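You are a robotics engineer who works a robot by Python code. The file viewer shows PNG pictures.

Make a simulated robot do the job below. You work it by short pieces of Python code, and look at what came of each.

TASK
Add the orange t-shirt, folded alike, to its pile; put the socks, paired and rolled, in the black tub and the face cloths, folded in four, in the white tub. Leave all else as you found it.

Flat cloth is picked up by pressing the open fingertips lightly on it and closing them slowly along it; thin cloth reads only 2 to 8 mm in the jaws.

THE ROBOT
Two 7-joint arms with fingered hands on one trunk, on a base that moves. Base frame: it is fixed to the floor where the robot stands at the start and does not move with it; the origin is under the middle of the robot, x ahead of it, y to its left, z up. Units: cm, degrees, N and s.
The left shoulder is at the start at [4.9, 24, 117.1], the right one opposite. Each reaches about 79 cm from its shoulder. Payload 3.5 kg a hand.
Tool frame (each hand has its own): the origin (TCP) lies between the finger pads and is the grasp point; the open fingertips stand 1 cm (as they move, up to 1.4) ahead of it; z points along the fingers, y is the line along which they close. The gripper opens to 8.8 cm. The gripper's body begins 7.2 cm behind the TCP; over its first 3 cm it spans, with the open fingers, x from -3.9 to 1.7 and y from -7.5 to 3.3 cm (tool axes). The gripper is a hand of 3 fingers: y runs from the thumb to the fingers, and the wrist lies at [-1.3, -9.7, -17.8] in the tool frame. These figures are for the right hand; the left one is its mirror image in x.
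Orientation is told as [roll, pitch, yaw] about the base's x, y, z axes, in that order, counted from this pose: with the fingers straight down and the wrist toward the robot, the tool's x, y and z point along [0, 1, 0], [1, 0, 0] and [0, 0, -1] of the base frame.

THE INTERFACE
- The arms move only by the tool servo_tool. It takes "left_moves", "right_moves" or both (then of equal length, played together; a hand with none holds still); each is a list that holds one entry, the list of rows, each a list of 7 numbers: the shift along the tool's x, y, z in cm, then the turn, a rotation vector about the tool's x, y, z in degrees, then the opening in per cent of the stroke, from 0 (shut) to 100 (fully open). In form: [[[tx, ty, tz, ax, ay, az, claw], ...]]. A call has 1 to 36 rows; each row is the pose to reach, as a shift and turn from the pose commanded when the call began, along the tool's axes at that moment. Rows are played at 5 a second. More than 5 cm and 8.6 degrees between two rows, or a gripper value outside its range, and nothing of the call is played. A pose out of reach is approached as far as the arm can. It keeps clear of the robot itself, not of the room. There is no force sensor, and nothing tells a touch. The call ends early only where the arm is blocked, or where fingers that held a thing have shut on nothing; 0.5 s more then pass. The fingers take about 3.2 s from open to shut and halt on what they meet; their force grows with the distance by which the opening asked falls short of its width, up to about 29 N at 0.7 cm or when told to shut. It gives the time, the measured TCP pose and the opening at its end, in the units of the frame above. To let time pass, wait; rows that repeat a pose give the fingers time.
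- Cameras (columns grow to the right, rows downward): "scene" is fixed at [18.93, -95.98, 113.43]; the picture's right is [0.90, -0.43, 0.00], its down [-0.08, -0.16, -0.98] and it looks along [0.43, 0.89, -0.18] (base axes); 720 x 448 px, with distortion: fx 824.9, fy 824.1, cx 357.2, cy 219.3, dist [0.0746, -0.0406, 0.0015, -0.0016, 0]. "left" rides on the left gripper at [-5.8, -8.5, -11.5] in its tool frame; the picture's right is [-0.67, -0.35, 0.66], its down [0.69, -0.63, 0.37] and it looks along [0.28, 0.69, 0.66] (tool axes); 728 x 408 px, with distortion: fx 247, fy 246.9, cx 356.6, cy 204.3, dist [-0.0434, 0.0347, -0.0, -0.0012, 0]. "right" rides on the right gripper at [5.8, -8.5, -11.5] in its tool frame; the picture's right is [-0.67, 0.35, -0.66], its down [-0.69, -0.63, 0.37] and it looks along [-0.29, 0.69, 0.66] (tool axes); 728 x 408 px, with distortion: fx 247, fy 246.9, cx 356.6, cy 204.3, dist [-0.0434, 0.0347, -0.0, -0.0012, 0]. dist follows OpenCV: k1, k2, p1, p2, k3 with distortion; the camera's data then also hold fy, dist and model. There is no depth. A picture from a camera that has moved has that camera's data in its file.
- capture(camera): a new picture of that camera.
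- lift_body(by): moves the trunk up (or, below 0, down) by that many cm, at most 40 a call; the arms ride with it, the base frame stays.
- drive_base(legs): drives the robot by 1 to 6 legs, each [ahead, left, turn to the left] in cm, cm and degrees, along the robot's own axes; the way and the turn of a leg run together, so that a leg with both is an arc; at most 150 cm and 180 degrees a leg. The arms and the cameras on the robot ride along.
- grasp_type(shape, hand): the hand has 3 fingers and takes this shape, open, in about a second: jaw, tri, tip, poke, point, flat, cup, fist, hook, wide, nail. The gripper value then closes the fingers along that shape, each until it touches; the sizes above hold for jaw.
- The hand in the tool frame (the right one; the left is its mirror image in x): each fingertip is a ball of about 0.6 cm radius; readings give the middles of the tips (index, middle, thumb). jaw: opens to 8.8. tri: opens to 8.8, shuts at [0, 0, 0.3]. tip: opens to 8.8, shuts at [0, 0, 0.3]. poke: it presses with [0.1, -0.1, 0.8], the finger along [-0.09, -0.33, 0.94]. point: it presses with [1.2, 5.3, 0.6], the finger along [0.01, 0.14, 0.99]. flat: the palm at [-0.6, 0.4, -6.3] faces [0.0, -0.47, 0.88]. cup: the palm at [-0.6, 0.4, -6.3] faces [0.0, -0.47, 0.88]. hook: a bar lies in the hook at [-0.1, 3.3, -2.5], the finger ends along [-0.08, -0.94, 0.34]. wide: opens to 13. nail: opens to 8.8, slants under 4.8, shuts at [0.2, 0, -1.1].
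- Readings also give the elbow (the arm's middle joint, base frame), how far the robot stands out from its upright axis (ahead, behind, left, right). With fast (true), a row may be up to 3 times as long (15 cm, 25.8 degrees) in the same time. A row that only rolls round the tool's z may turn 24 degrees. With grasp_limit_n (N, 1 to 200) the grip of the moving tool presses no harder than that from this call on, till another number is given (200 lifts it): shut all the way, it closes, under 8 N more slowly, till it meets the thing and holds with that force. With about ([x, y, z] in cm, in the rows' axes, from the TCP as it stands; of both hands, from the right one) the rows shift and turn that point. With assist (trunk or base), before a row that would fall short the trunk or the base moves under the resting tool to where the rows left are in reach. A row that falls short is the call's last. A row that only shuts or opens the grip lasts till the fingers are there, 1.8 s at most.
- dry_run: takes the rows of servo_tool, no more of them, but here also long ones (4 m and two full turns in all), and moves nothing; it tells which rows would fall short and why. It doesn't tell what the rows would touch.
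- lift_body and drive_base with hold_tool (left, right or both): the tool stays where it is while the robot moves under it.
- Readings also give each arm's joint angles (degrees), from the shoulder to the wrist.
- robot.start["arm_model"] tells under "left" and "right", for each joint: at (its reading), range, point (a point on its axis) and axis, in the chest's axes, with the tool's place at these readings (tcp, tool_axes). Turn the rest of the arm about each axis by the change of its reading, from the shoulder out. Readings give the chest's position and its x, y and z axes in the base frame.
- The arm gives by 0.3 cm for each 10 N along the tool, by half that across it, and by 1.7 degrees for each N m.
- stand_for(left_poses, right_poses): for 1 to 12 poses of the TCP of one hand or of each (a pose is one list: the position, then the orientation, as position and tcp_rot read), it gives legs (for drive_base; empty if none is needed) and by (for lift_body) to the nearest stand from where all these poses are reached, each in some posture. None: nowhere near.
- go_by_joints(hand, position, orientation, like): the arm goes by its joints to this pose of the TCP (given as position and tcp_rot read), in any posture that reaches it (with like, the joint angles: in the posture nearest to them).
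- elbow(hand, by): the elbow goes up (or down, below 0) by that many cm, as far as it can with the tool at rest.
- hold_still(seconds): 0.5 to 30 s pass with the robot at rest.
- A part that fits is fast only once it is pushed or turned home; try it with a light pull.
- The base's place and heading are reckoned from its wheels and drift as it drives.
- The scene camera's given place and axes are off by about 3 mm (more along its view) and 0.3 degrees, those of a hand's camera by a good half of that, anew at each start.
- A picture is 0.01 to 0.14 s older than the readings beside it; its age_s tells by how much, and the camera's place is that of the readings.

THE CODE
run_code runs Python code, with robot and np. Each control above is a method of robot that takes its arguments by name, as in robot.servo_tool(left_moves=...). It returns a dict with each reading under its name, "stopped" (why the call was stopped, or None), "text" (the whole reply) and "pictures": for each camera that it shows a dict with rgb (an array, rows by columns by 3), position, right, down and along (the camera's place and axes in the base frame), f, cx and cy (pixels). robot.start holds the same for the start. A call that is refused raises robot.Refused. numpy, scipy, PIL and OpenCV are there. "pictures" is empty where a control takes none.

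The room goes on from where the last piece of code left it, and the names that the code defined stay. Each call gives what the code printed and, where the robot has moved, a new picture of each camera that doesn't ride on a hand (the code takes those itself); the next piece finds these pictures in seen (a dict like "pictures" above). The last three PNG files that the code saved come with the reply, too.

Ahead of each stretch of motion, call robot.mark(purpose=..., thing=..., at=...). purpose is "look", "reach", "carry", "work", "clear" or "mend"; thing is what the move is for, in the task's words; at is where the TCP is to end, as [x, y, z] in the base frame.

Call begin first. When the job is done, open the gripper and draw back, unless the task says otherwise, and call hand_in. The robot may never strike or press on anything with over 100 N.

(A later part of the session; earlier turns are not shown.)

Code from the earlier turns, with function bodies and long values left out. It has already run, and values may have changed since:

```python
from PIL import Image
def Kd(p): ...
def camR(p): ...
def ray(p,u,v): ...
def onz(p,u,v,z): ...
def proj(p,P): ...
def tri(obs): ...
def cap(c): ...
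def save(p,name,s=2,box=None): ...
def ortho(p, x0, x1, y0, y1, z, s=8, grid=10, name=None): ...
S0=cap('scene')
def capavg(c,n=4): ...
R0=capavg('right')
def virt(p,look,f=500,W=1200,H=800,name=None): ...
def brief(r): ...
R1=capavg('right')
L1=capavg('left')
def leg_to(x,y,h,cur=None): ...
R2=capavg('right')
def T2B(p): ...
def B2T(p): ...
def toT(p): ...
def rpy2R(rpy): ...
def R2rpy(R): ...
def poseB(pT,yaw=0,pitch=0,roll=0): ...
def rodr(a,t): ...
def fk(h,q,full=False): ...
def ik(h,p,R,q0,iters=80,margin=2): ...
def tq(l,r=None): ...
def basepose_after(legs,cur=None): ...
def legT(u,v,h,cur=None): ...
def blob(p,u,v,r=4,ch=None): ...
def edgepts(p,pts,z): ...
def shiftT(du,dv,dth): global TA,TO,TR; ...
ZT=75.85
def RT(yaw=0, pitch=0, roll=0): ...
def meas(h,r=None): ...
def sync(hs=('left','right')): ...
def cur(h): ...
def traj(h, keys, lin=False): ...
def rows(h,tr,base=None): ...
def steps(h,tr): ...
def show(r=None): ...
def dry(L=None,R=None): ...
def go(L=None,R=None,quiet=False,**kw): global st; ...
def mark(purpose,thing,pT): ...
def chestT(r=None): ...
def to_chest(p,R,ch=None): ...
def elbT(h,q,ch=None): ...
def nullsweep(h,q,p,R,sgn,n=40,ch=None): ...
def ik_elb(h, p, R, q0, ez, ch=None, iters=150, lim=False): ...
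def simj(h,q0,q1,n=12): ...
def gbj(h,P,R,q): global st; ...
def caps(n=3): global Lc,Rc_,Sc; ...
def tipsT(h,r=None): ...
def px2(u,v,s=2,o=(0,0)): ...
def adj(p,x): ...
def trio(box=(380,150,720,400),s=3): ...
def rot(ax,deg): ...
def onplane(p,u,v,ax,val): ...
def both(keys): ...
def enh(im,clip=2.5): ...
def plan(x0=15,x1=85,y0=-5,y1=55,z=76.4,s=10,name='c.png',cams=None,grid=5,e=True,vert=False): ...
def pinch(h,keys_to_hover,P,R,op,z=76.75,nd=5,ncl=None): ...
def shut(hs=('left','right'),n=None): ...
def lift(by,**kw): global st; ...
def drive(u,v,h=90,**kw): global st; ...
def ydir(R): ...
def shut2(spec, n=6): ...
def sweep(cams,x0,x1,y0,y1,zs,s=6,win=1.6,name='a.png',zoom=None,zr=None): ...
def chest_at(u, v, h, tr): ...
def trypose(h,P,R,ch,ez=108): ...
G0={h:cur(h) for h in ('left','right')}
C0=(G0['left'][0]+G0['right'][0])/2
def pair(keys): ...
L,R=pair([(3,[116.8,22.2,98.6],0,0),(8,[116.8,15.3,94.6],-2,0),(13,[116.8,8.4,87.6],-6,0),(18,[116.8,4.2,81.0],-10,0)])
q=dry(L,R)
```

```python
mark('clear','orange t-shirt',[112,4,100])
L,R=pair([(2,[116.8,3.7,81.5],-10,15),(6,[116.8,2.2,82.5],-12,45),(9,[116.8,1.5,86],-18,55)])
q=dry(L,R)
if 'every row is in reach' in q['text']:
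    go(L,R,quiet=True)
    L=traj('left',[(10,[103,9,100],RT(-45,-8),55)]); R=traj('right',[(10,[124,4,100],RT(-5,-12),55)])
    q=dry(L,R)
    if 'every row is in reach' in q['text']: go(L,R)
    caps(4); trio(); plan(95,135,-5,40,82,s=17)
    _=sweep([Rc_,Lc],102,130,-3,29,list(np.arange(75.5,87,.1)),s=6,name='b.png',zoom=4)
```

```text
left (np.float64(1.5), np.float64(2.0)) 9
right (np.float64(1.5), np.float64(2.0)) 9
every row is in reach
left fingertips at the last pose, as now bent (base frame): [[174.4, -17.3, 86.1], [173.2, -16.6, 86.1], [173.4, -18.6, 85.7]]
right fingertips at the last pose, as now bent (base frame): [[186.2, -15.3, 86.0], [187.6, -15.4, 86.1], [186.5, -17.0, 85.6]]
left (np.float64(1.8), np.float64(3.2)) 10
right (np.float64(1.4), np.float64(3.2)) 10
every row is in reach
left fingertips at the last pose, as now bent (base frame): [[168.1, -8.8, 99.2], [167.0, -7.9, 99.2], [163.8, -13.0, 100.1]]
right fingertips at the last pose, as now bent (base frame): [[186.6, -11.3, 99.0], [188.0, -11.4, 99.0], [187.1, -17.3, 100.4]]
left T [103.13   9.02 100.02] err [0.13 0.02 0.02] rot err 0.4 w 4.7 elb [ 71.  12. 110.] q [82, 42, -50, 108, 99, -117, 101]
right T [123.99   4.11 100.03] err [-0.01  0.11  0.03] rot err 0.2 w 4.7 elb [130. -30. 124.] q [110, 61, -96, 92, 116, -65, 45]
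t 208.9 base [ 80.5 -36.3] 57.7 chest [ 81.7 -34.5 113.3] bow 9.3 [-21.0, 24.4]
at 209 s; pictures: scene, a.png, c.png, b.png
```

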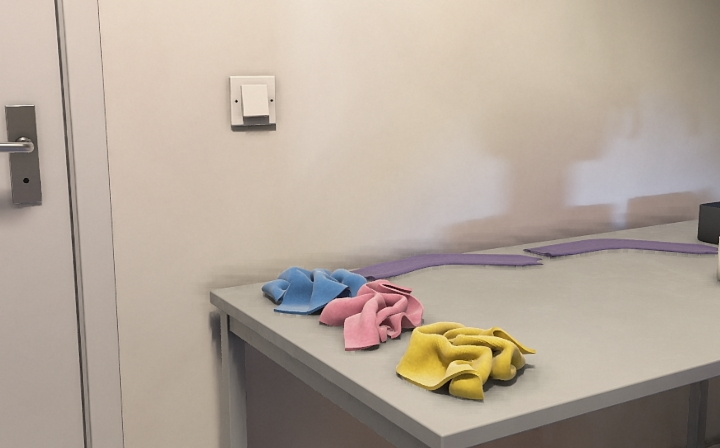

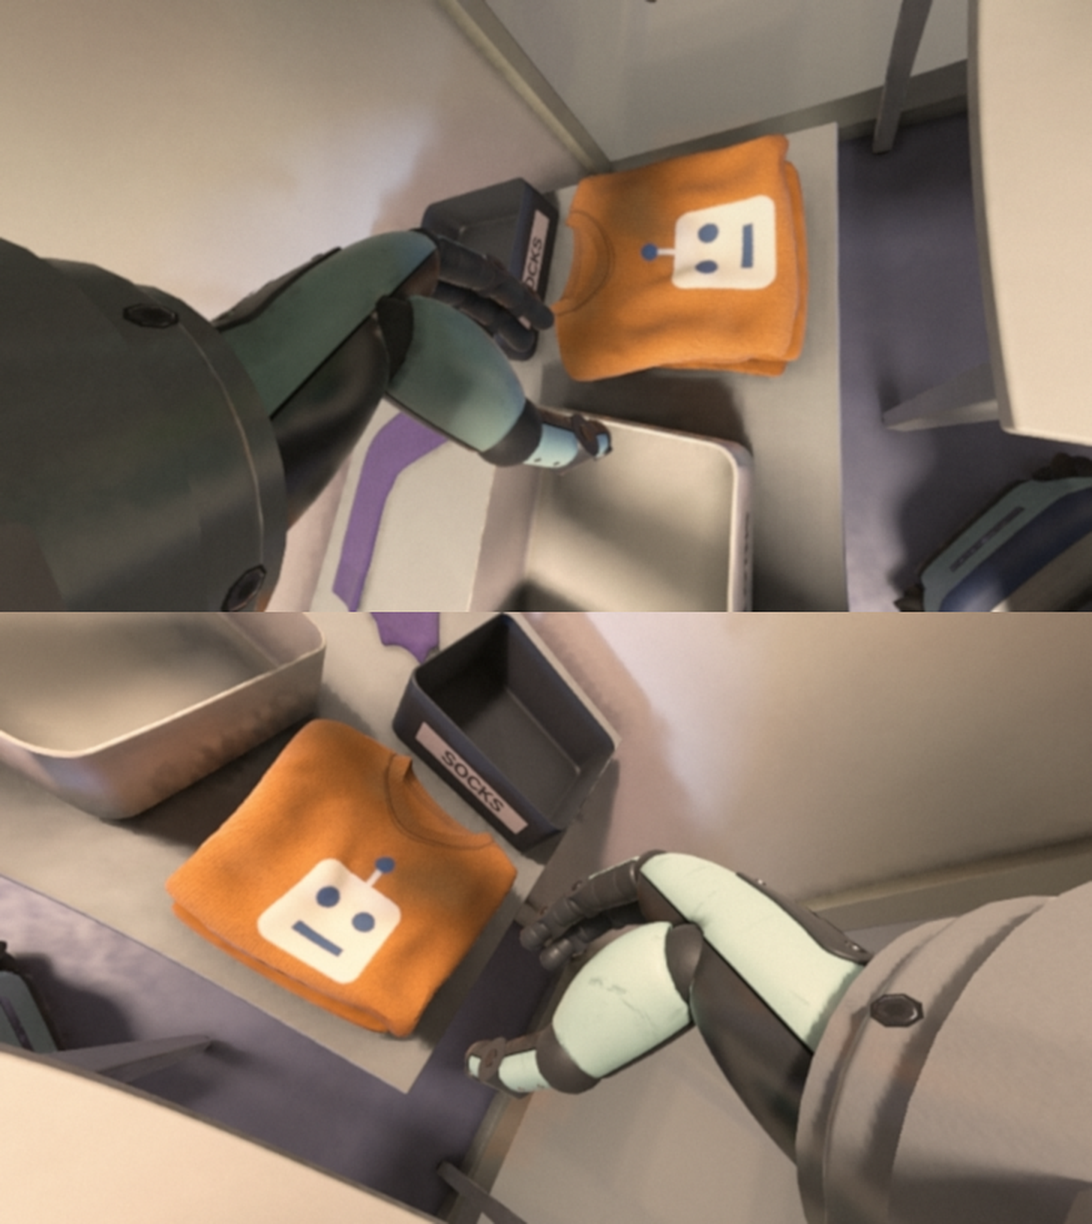

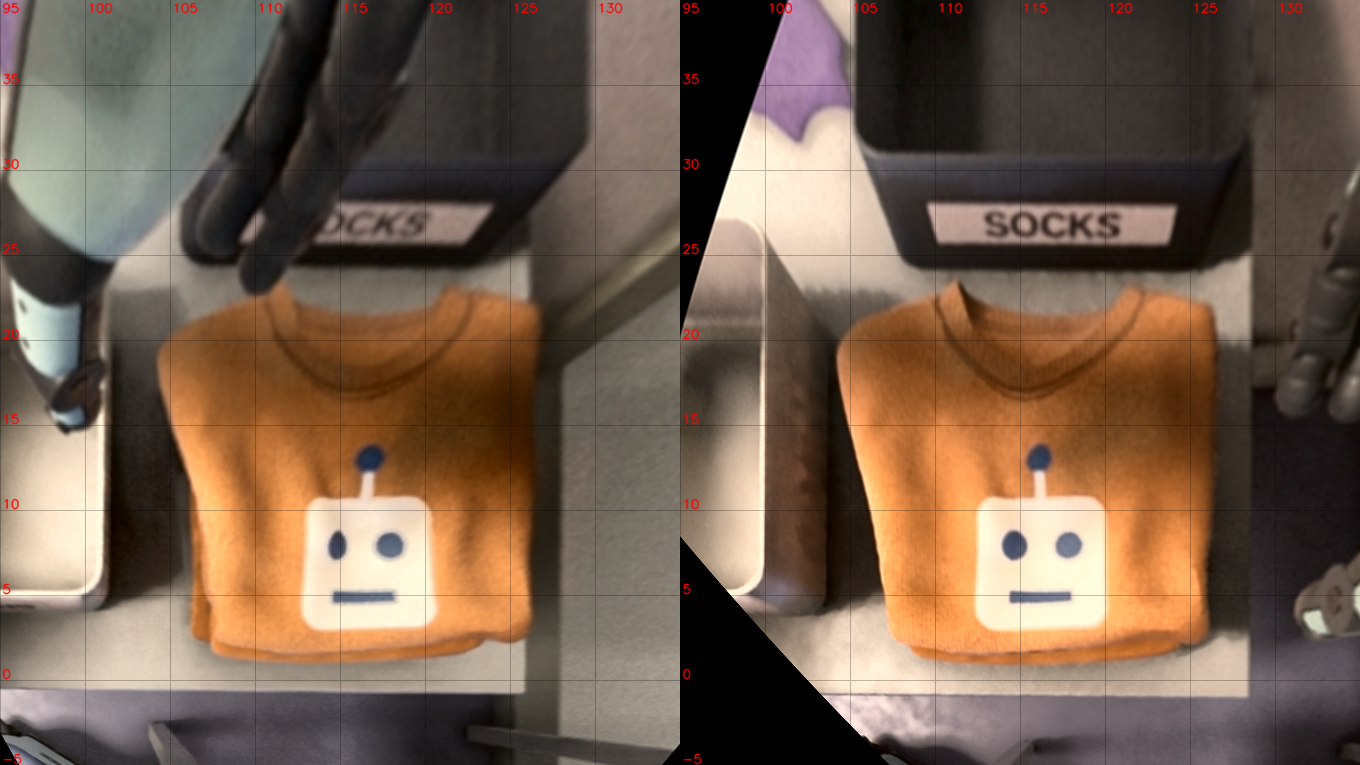

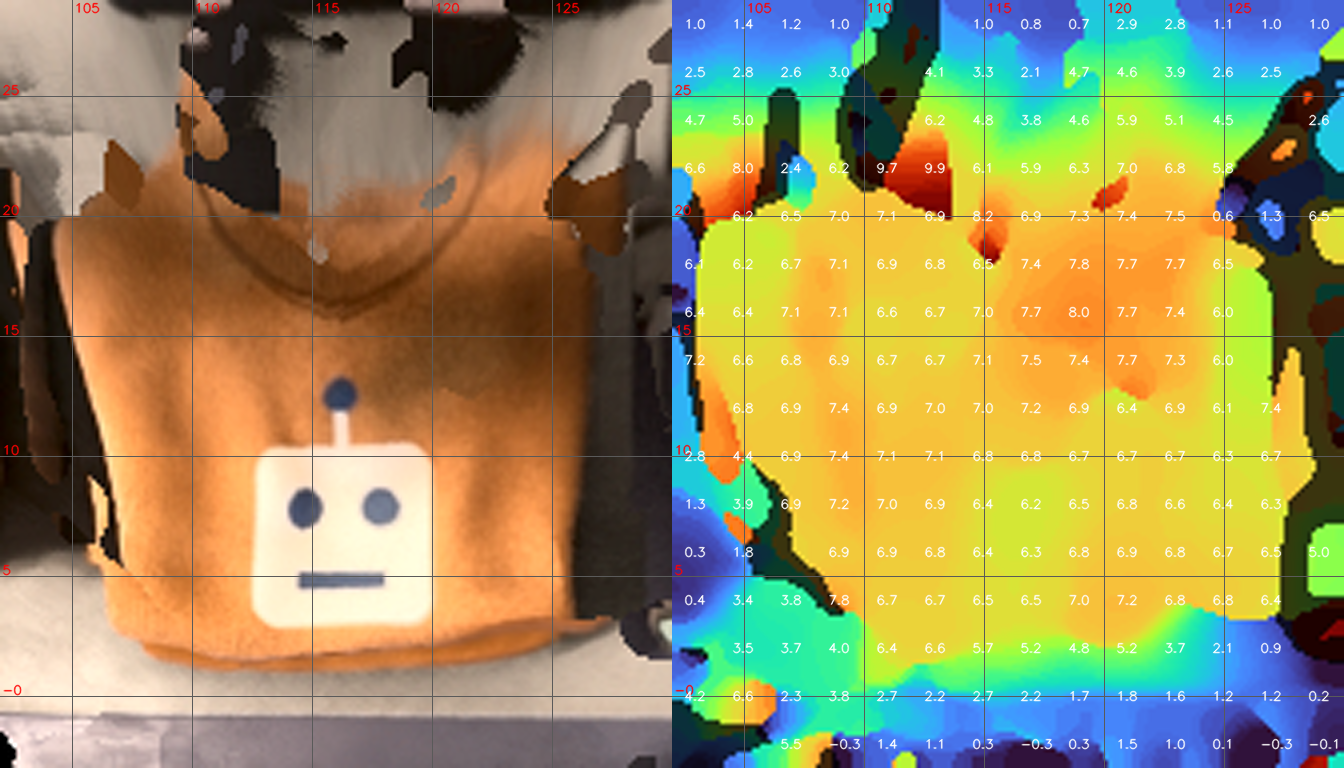

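```python
mark('mend','orange t-shirt',[106.4,16.5,81.1])
L=traj('left',[(7,[103.7,16.5,88],RT(-4),55),(11,[103.7,16.5,82.6],RT(-4),55),(14,[105.0,16.5,81.4],rot('v',-8)@RT(-4),55),(18,[106.5,16.5,81.1],rot('v',-18)@RT(-4),55)])
q=dry(L,None)
if 'every row is in reach' in q['text']:
    go(L,None); caps(3); trio(); plan(95,135,-5,40,82.3,s=17)
```

```text
left (np.float64(2.6), np.float64(6.0)) 18
every row is in reach
left fingertips at the last pose, as now bent (base frame): [[169.4, 0.0, 81.0], [168.0, 0.0, 80.6], [168.9, -6.1, 80.7]]
left T [106.55  16.57  81.08] err [ 0.05  0.07 -0.02] rot err 0.2 w 4.73 elb [ 71.   9. 100.] q [65, 33, -65, 92, 50, -94, 135]
right T [123.96   4.13 100.  ] err [-0.04  0.13  0.  ] rot err 0.2 w 4.7 elb [130. -30. 124.] q [110, 61, -96, 92, 116, -65, 45]
t 212.8 base [ 80.5 -36.3] 57.7 chest [ 81.7 -34.5 113.3] bow 9.3 [-21.0, 24.4]
at 213 s; pictures: scene, a.png, b.png, c.png
```

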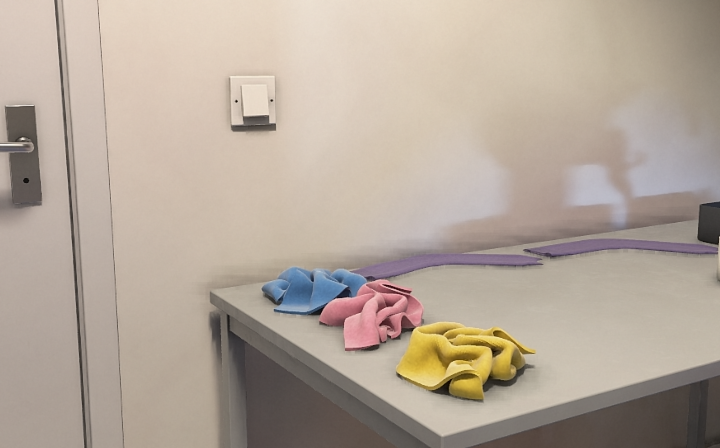

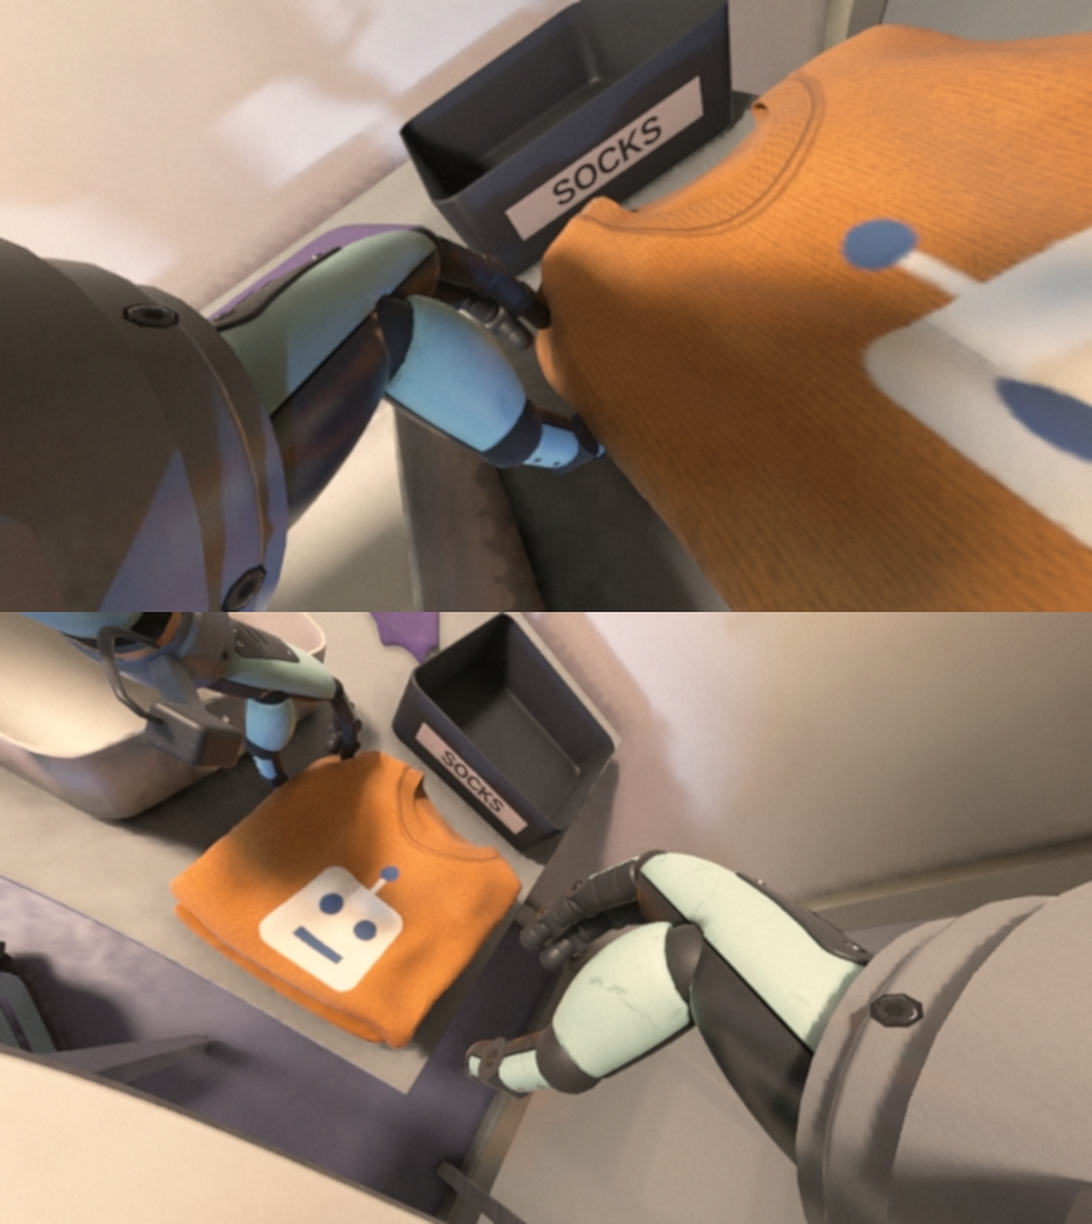

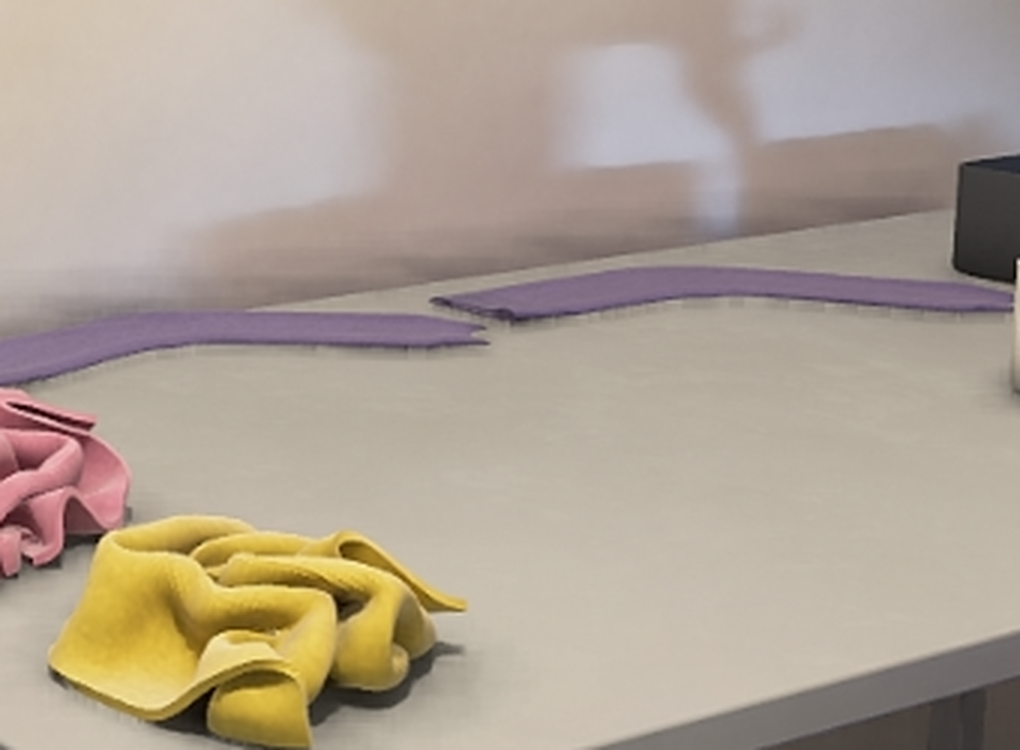

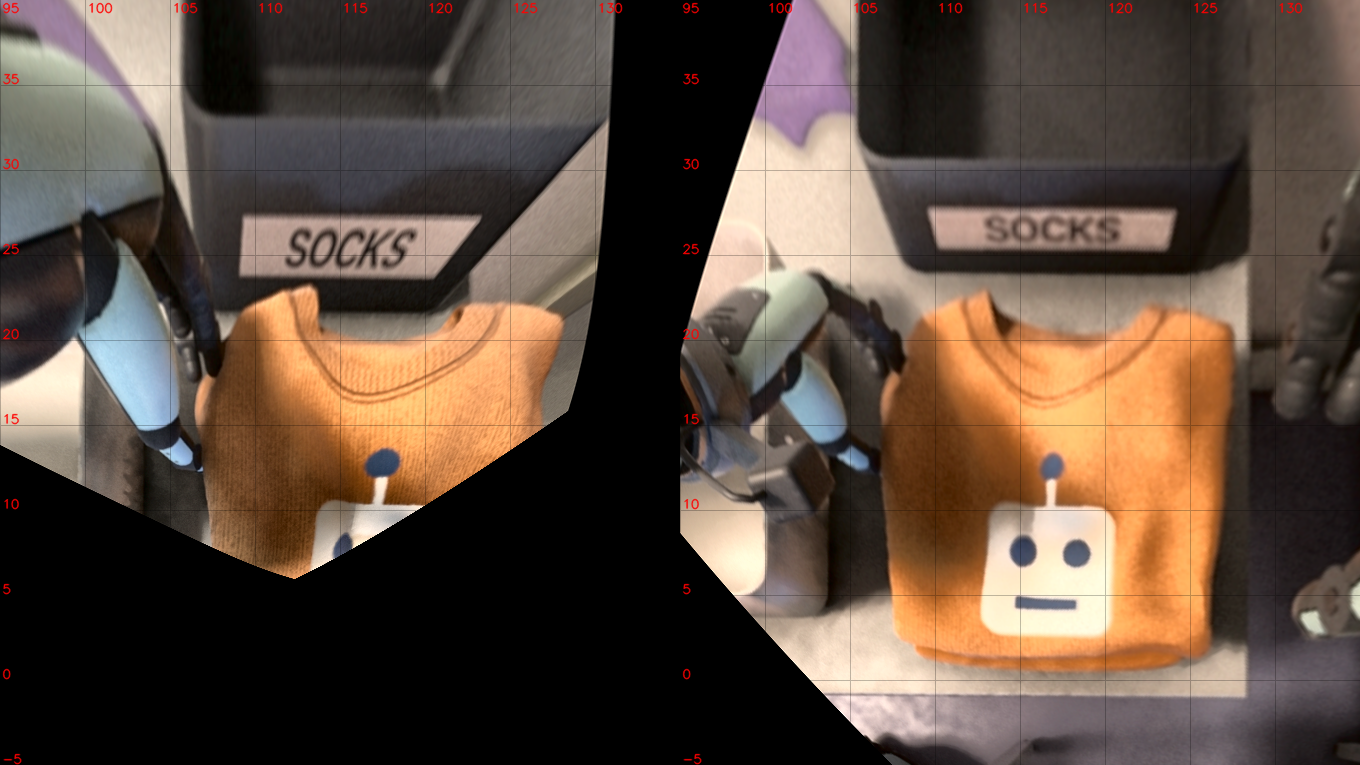

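```python
mark('mend','orange t-shirt',[126.2,17,81.1])
R=traj('right',[(7,[128.6,16.5,88],RT(-8,10),40),(11,[128.4,16.8,82.7],RT(-8,8),40),(14,[127.3,16.8,81.5],rot('v',8)@RT(-8,8),40),(18,[125.7,16.8,81.2],rot('v',16)@RT(-8,8),40)])
q=dry(None,R)
if 'every row is in reach' in q['text']:
    go(None,R)
    mark('clear','orange t-shirt',[103,9,100])
    L=traj('left',[(3,[104.2,16.5,81.6],rot('v',-6)@RT(-4),55),(7,[103.8,16,88],RT(-8),55),(15,[103,9,100],RT(-45,-8),55)])
    R=traj('right',[(3,[128.4,16.8,81.6],rot('v',6)@RT(-8,8),40),(7,[128.8,16,88],RT(-8,8),40),(15,[124,4,100],RT(-5,-12),55)])
    q=dry(L,R)
    if 'every row is in reach' in q['text']: go(L,R)
    caps(4); trio(); plan(95,135,-5,40,82.3,s=17)
    _=sweep([Rc_,Lc],102,130,-3,29,list(np.arange(75.5,87,.1)),s=6,name='b.png',zoom=4)
```

```text
right (np.float64(3.6), np.float64(3.2)) 18
every row is in reach
right fingertips at the last pose, as now bent (base frame): [[187.5, 1.8, 81.3], [188.9, 1.7, 80.9], [187.5, -4.3, 80.7]]
left T [106.56  16.54  81.13] err [0.06 0.04 0.03] rot err 0.3 w 4.9 elb [ 70.   9. 100.] q [65, 33, -65, 92, 50, -94, 135]
right T [125.9   16.94  81.34] err [0.2  0.14 0.14] rot err 0.3 w 3.42 elb [126. -23. 106.] q [79, 36, -80, 51, 110, -32, 11]
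t 217.2 base [ 80.5 -36.3] 57.7 chest [ 81.7 -34.5 113.3] bow 9.3 [-21.0, 24.4]
left (np.float64(2.0), np.float64(4.7)) 15
right (np.float64(2.9), np.float64(3.3)) 15
every row is in reach
left fingertips at the last pose, as now bent (base frame): [[168.1, -8.8, 99.2], [167.0, -7.9, 99.2], [163.7, -13.0, 100.1]]
right fingertips at the last pose, as now bent (base frame): [[186.6, -12.0, 99.2], [188.0, -11.9, 99.2], [187.3, -16.6, 100.2]]
left T [103.1    9.03  99.97] err [ 0.1   0.03 -0.03] rot err 0.3 w 4.9 elb [ 71.  12. 111.] q [82, 42, -51, 108, 100, -117, 101]
right T [123.93   4.09 100.06] err [-0.07  0.09  0.06] rot err 0.3 w 4.9 elb [130. -30. 125.] q [112, 61, -98, 93, 116, -64, 45]
t 221.3 base [ 80.5 -36.3] 57.7 chest [ 81.7 -34.5 113.2] bow 9.3 [-21.0, 24.4]
at 221 s; pictures: scene, a.png, c.png, b.png
```

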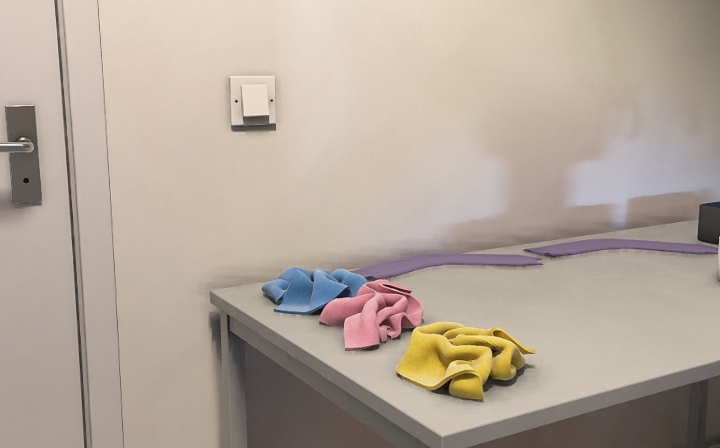

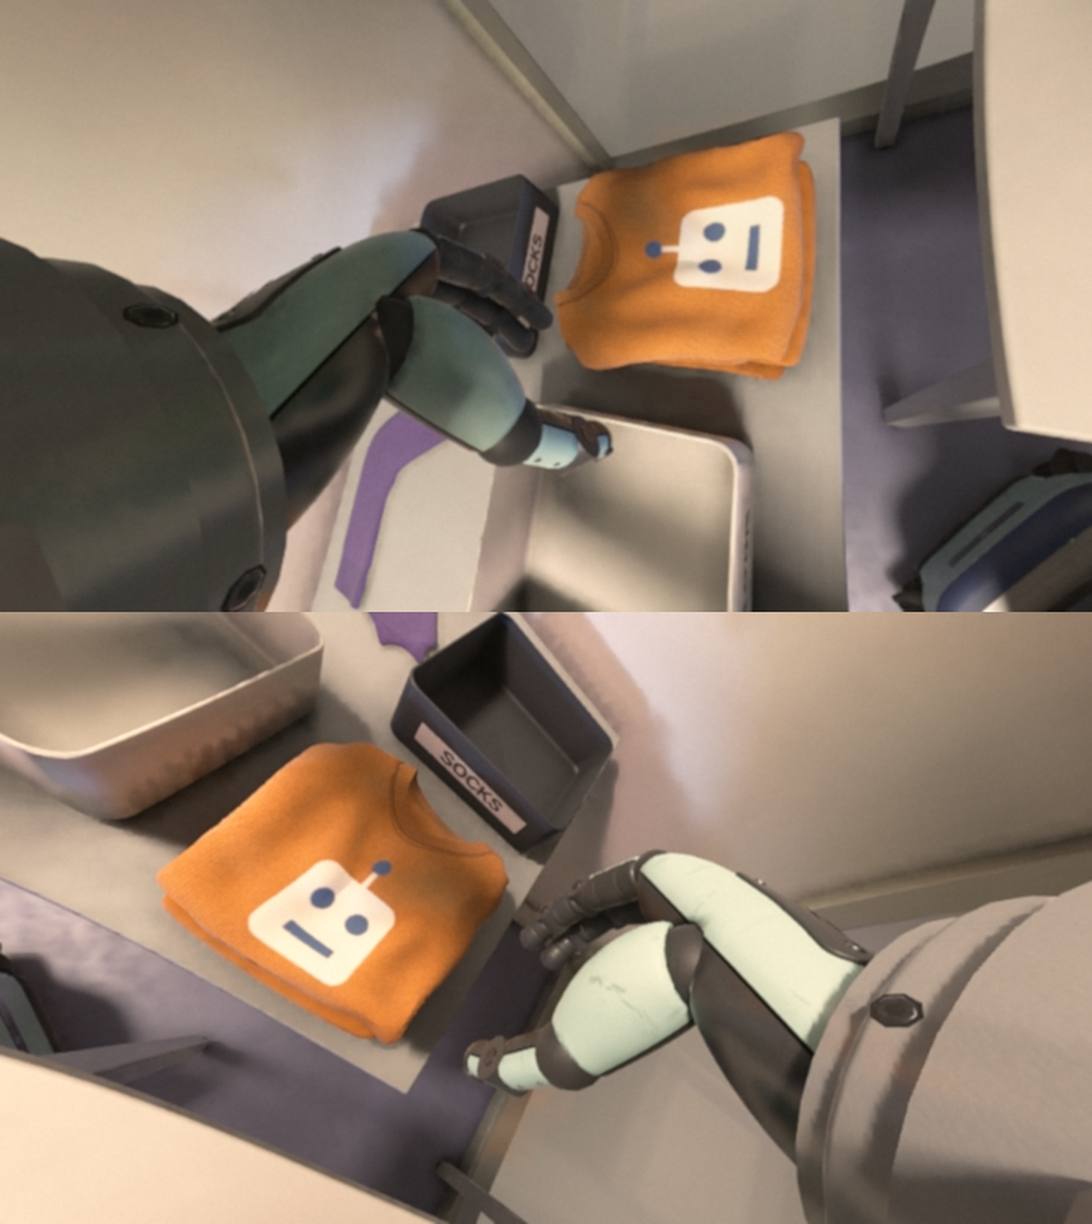

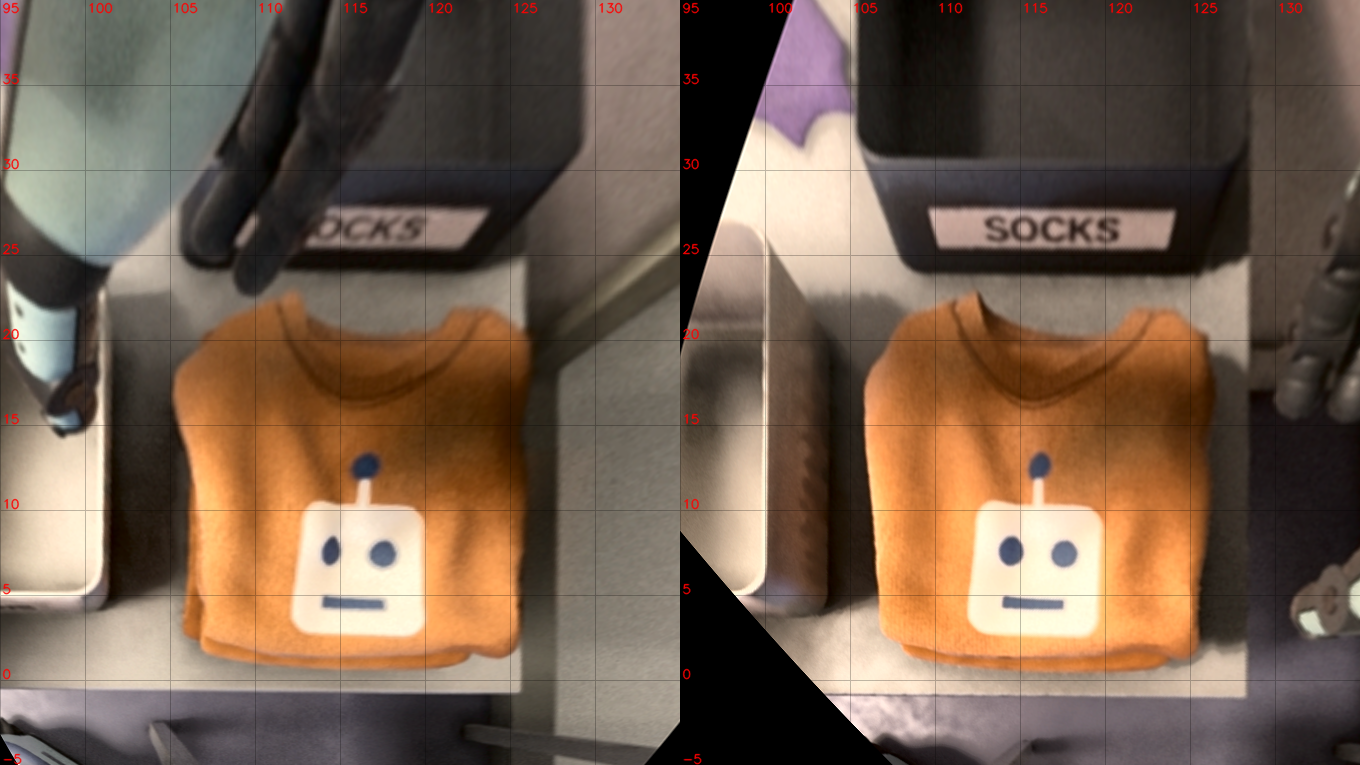

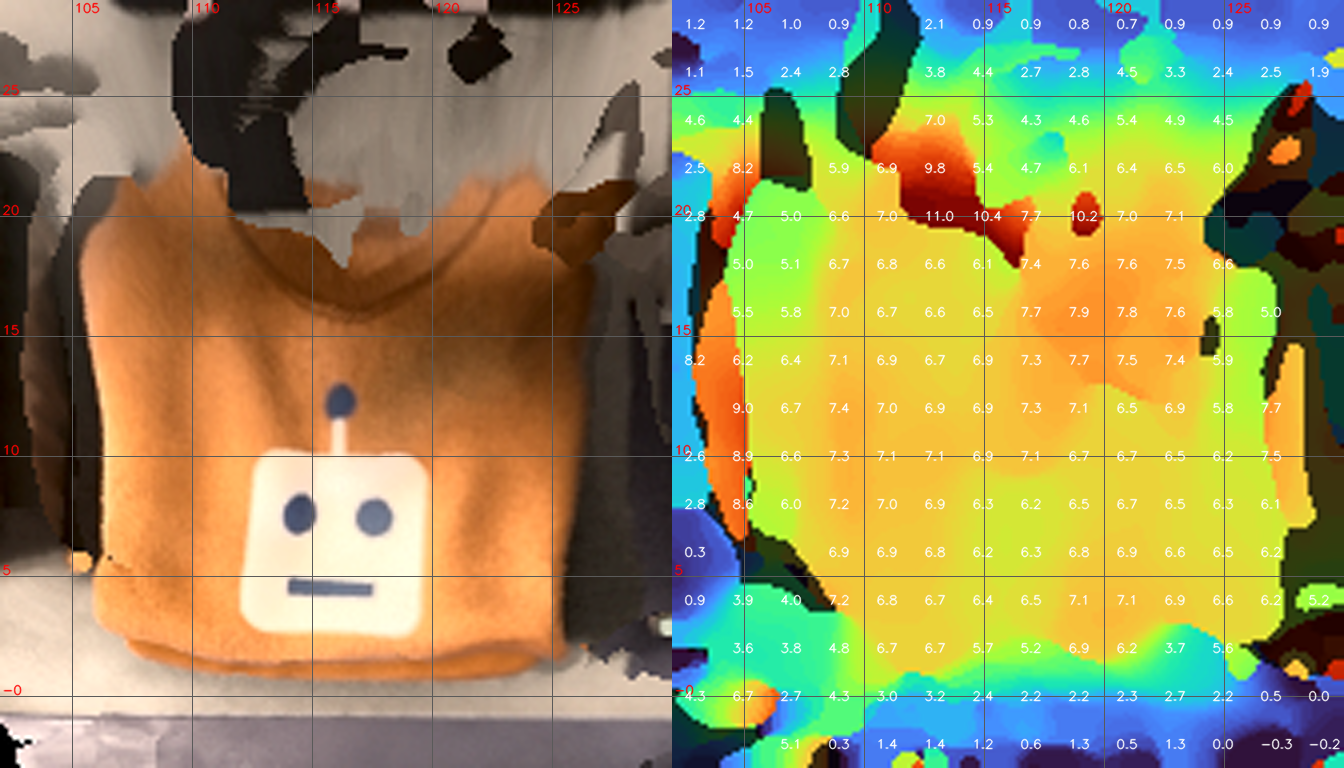

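```python
ims=[]
for p in (R0,R1,L1,R2):
    v=virt(p,[218,-48,77],f=1400 if p is not R0 else 2200,W=700,H=450); ims.append(enh(v['rgb'],1.5))
Image.fromarray(np.vstack([np.hstack(ims[:2]),np.hstack(ims[2:])])).save('a.png')
Image.fromarray(np.hstack([ortho(p,190,260,-75,-15,75,s=7,grid=10) for p in (R0,R1,R2)])).save('b.png')
save(S0,'c.png',4.6,(250,250,550,410))
```

```text
at 221 s; pictures: a.png, b.png, c.png
```

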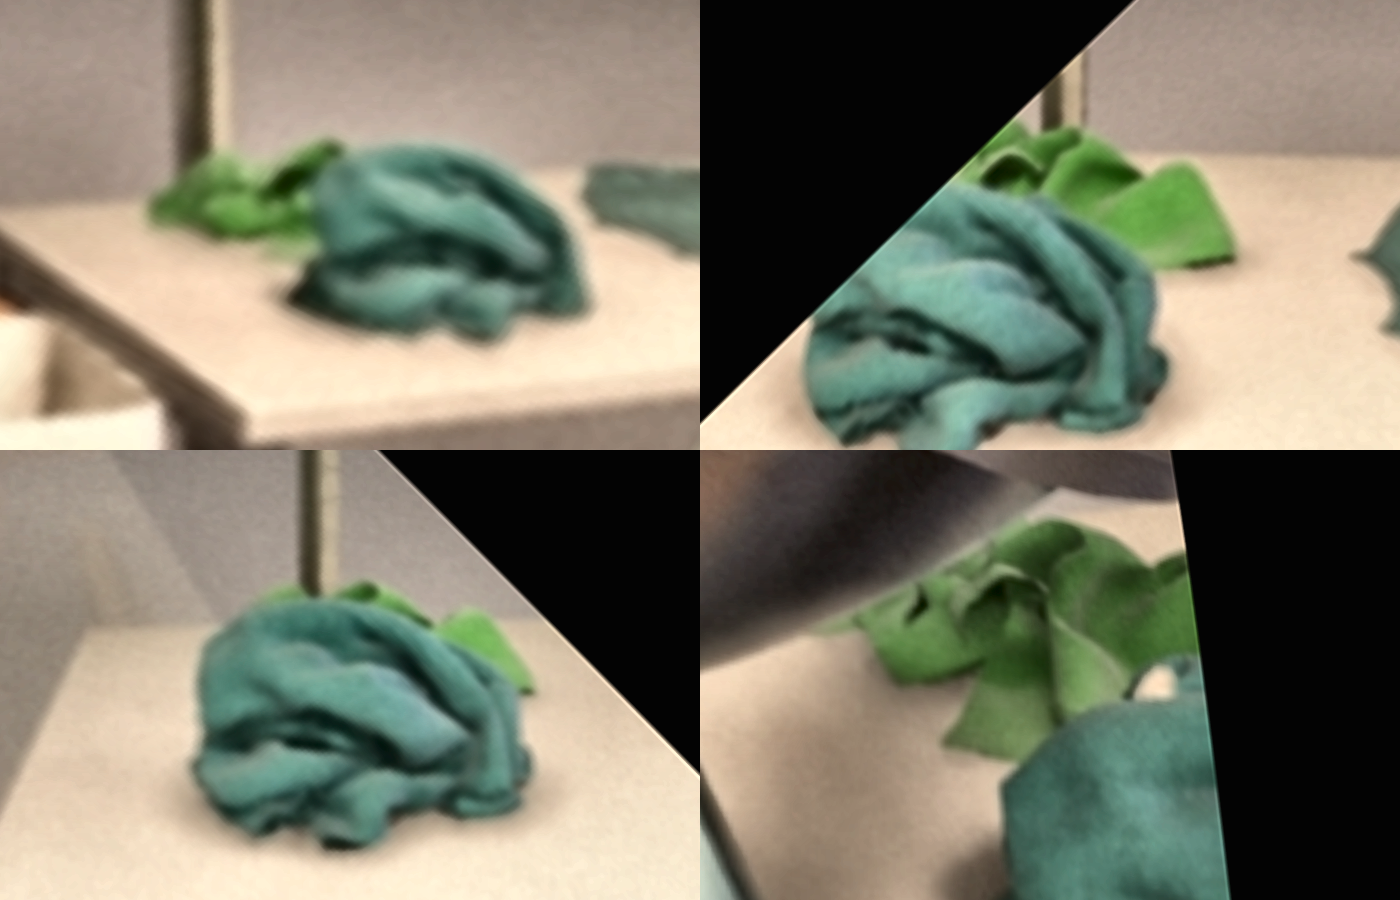

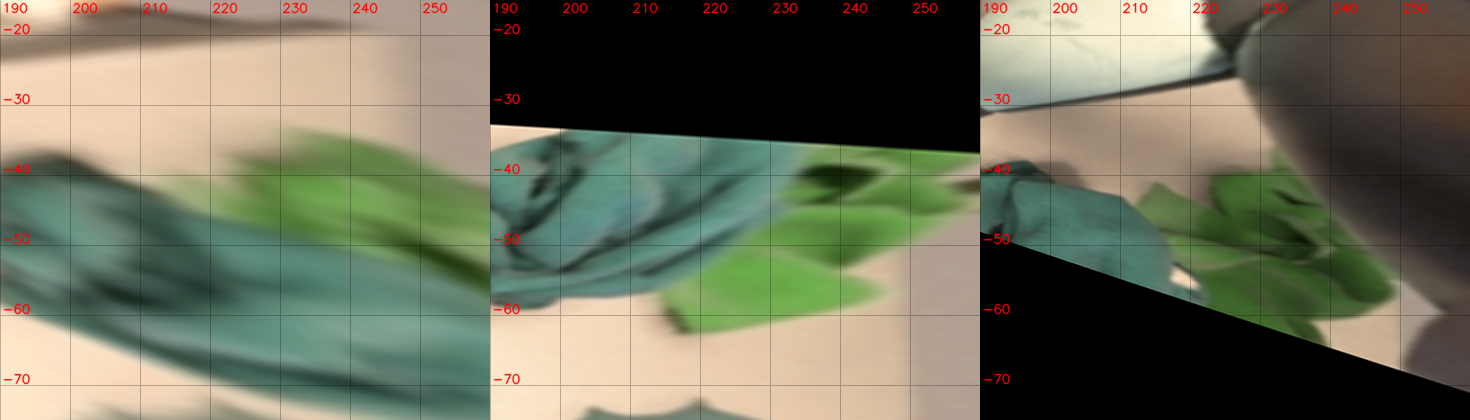

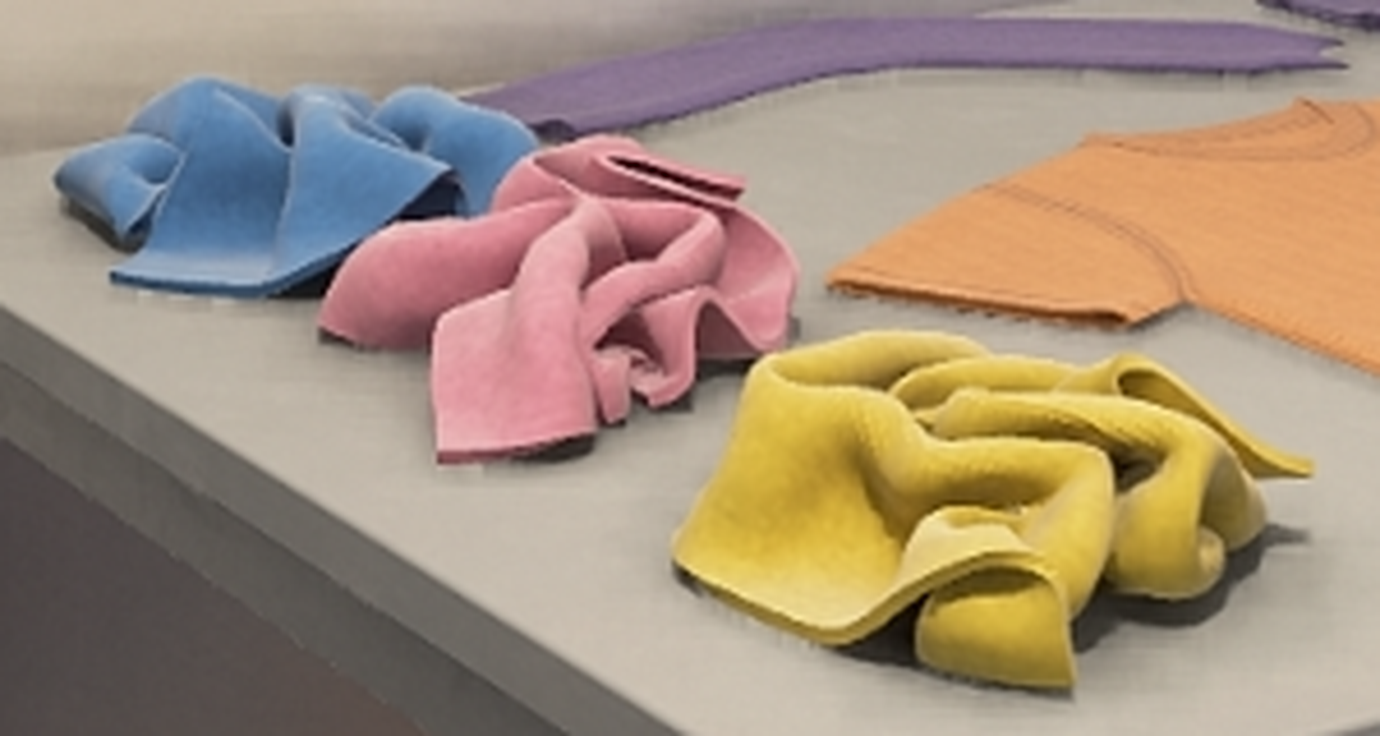

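```python
mark('reach','socks',[68,55,77])
drive(78.5,-23,90); lift(-7); show()
caps(4); trio(); plan(55,125,20,70,76.3,s=10)
```

```text
left T [73.67 27.46 93.16] err [0. 0. 0.] rot err 0.0 w 4.9 elb [ 42.  15. 112.] q [105, 54, -71, 116, 102, -98, 104]
right T [94.12 34.12 93.24] err [0. 0. 0.] rot err 0.0 w 4.9 elb [120.  11. 112.] q [103, 67, -75, 102, 111, -81, 56]
t 225.1 base [ 78.1 -22.9] 89.5 chest [ 78.3 -17.7 105.6] bow 15.1 [-14.0, 31.5]
at 225 s; pictures: scene, a.png, b.png, c.png
```

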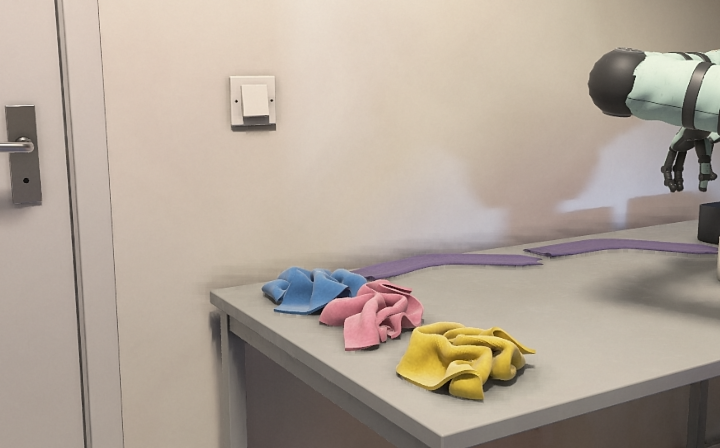

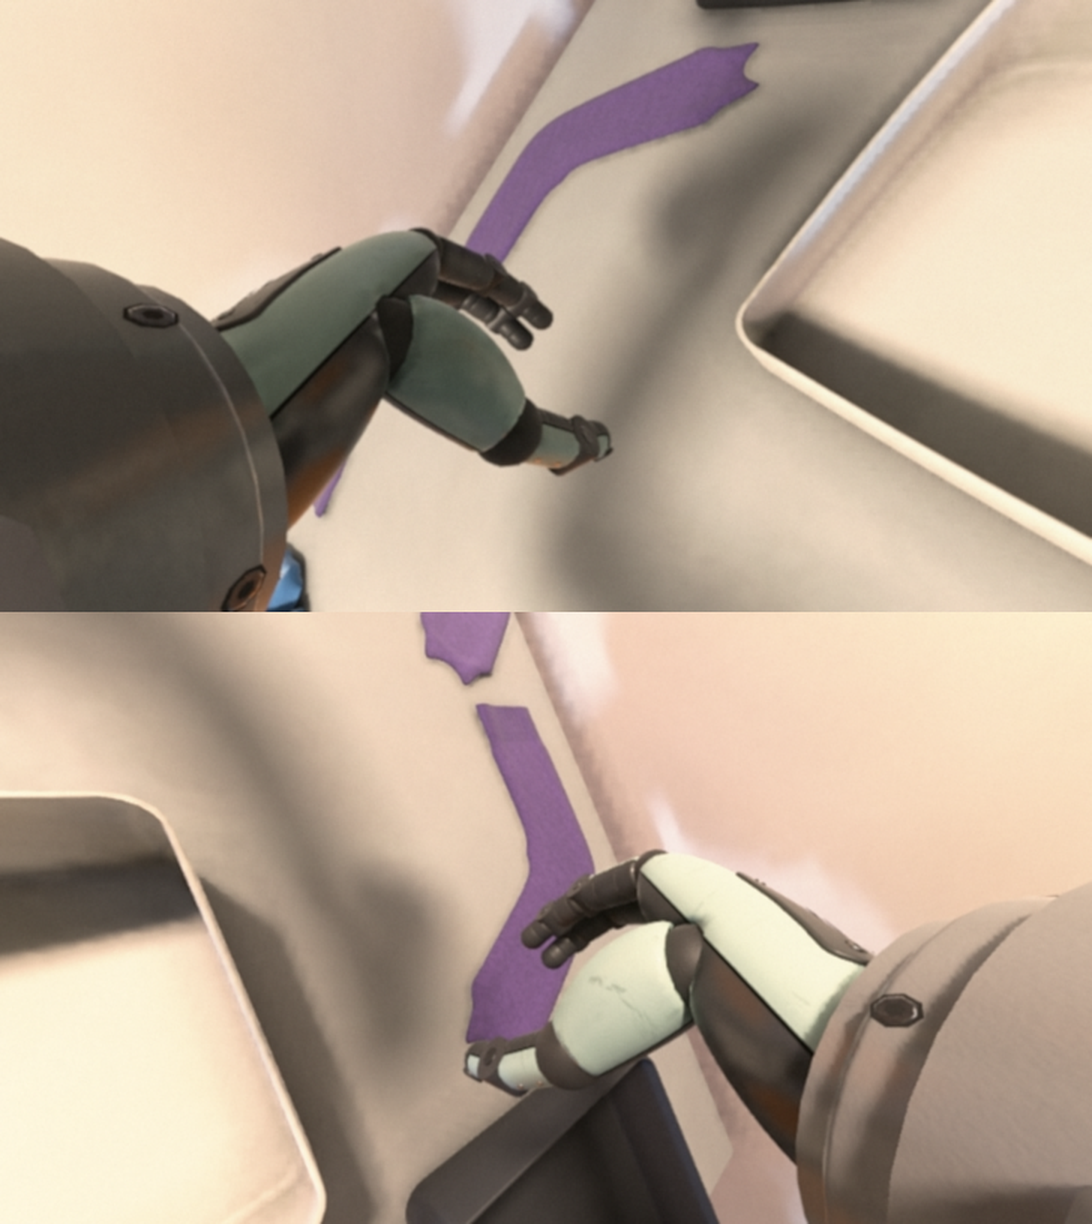

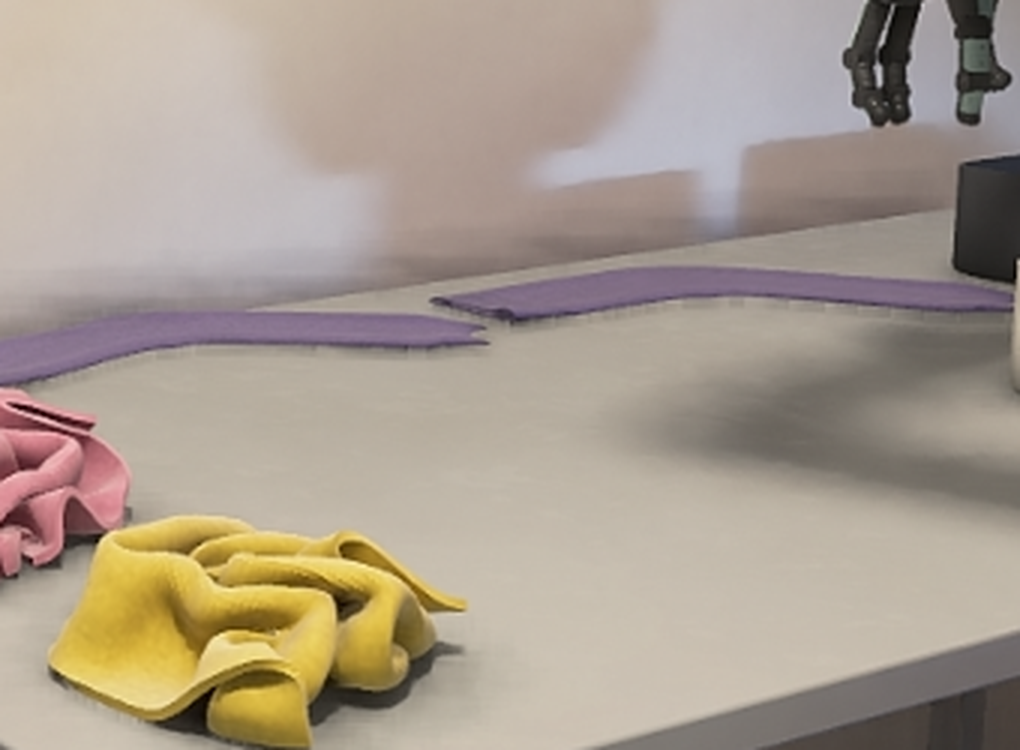

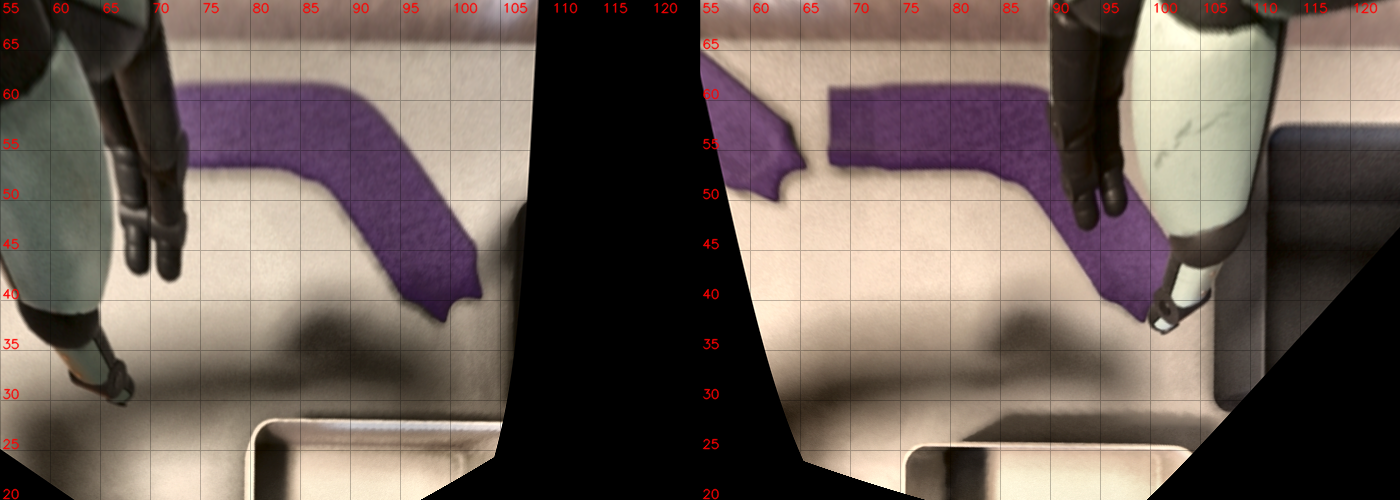

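```python
import inspect
caps(3)
show()
save(Sc,'b.png',2)
im=np.concatenate([Lc['rgb'],Rc_['rgb']],0)
from PIL import Image
Image.fromarray(im.astype(np.uint8)).resize((1456,1632),Image.LANCZOS).save('a.png')
plan(15,130,0,70,ZT+0.5,7)
```

```text
left T [73.67 27.46 93.16] err [0. 0. 0.] rot err 0.0 w 4.9 elb [ 42.  15. 112.] q [105, 54, -71, 116, 102, -98, 104]
right T [94.12 34.12 93.24] err [0. 0. 0.] rot err 0.0 w 4.9 elb [120.  11. 112.] q [103, 67, -75, 102, 111, -81, 56]
t 225.1 base [ 78.1 -22.9] 89.5 chest [ 78.3 -17.7 105.6] bow 15.1 [-14.0, 31.5]
at 225 s; pictures: b.png, a.png, c.png
```

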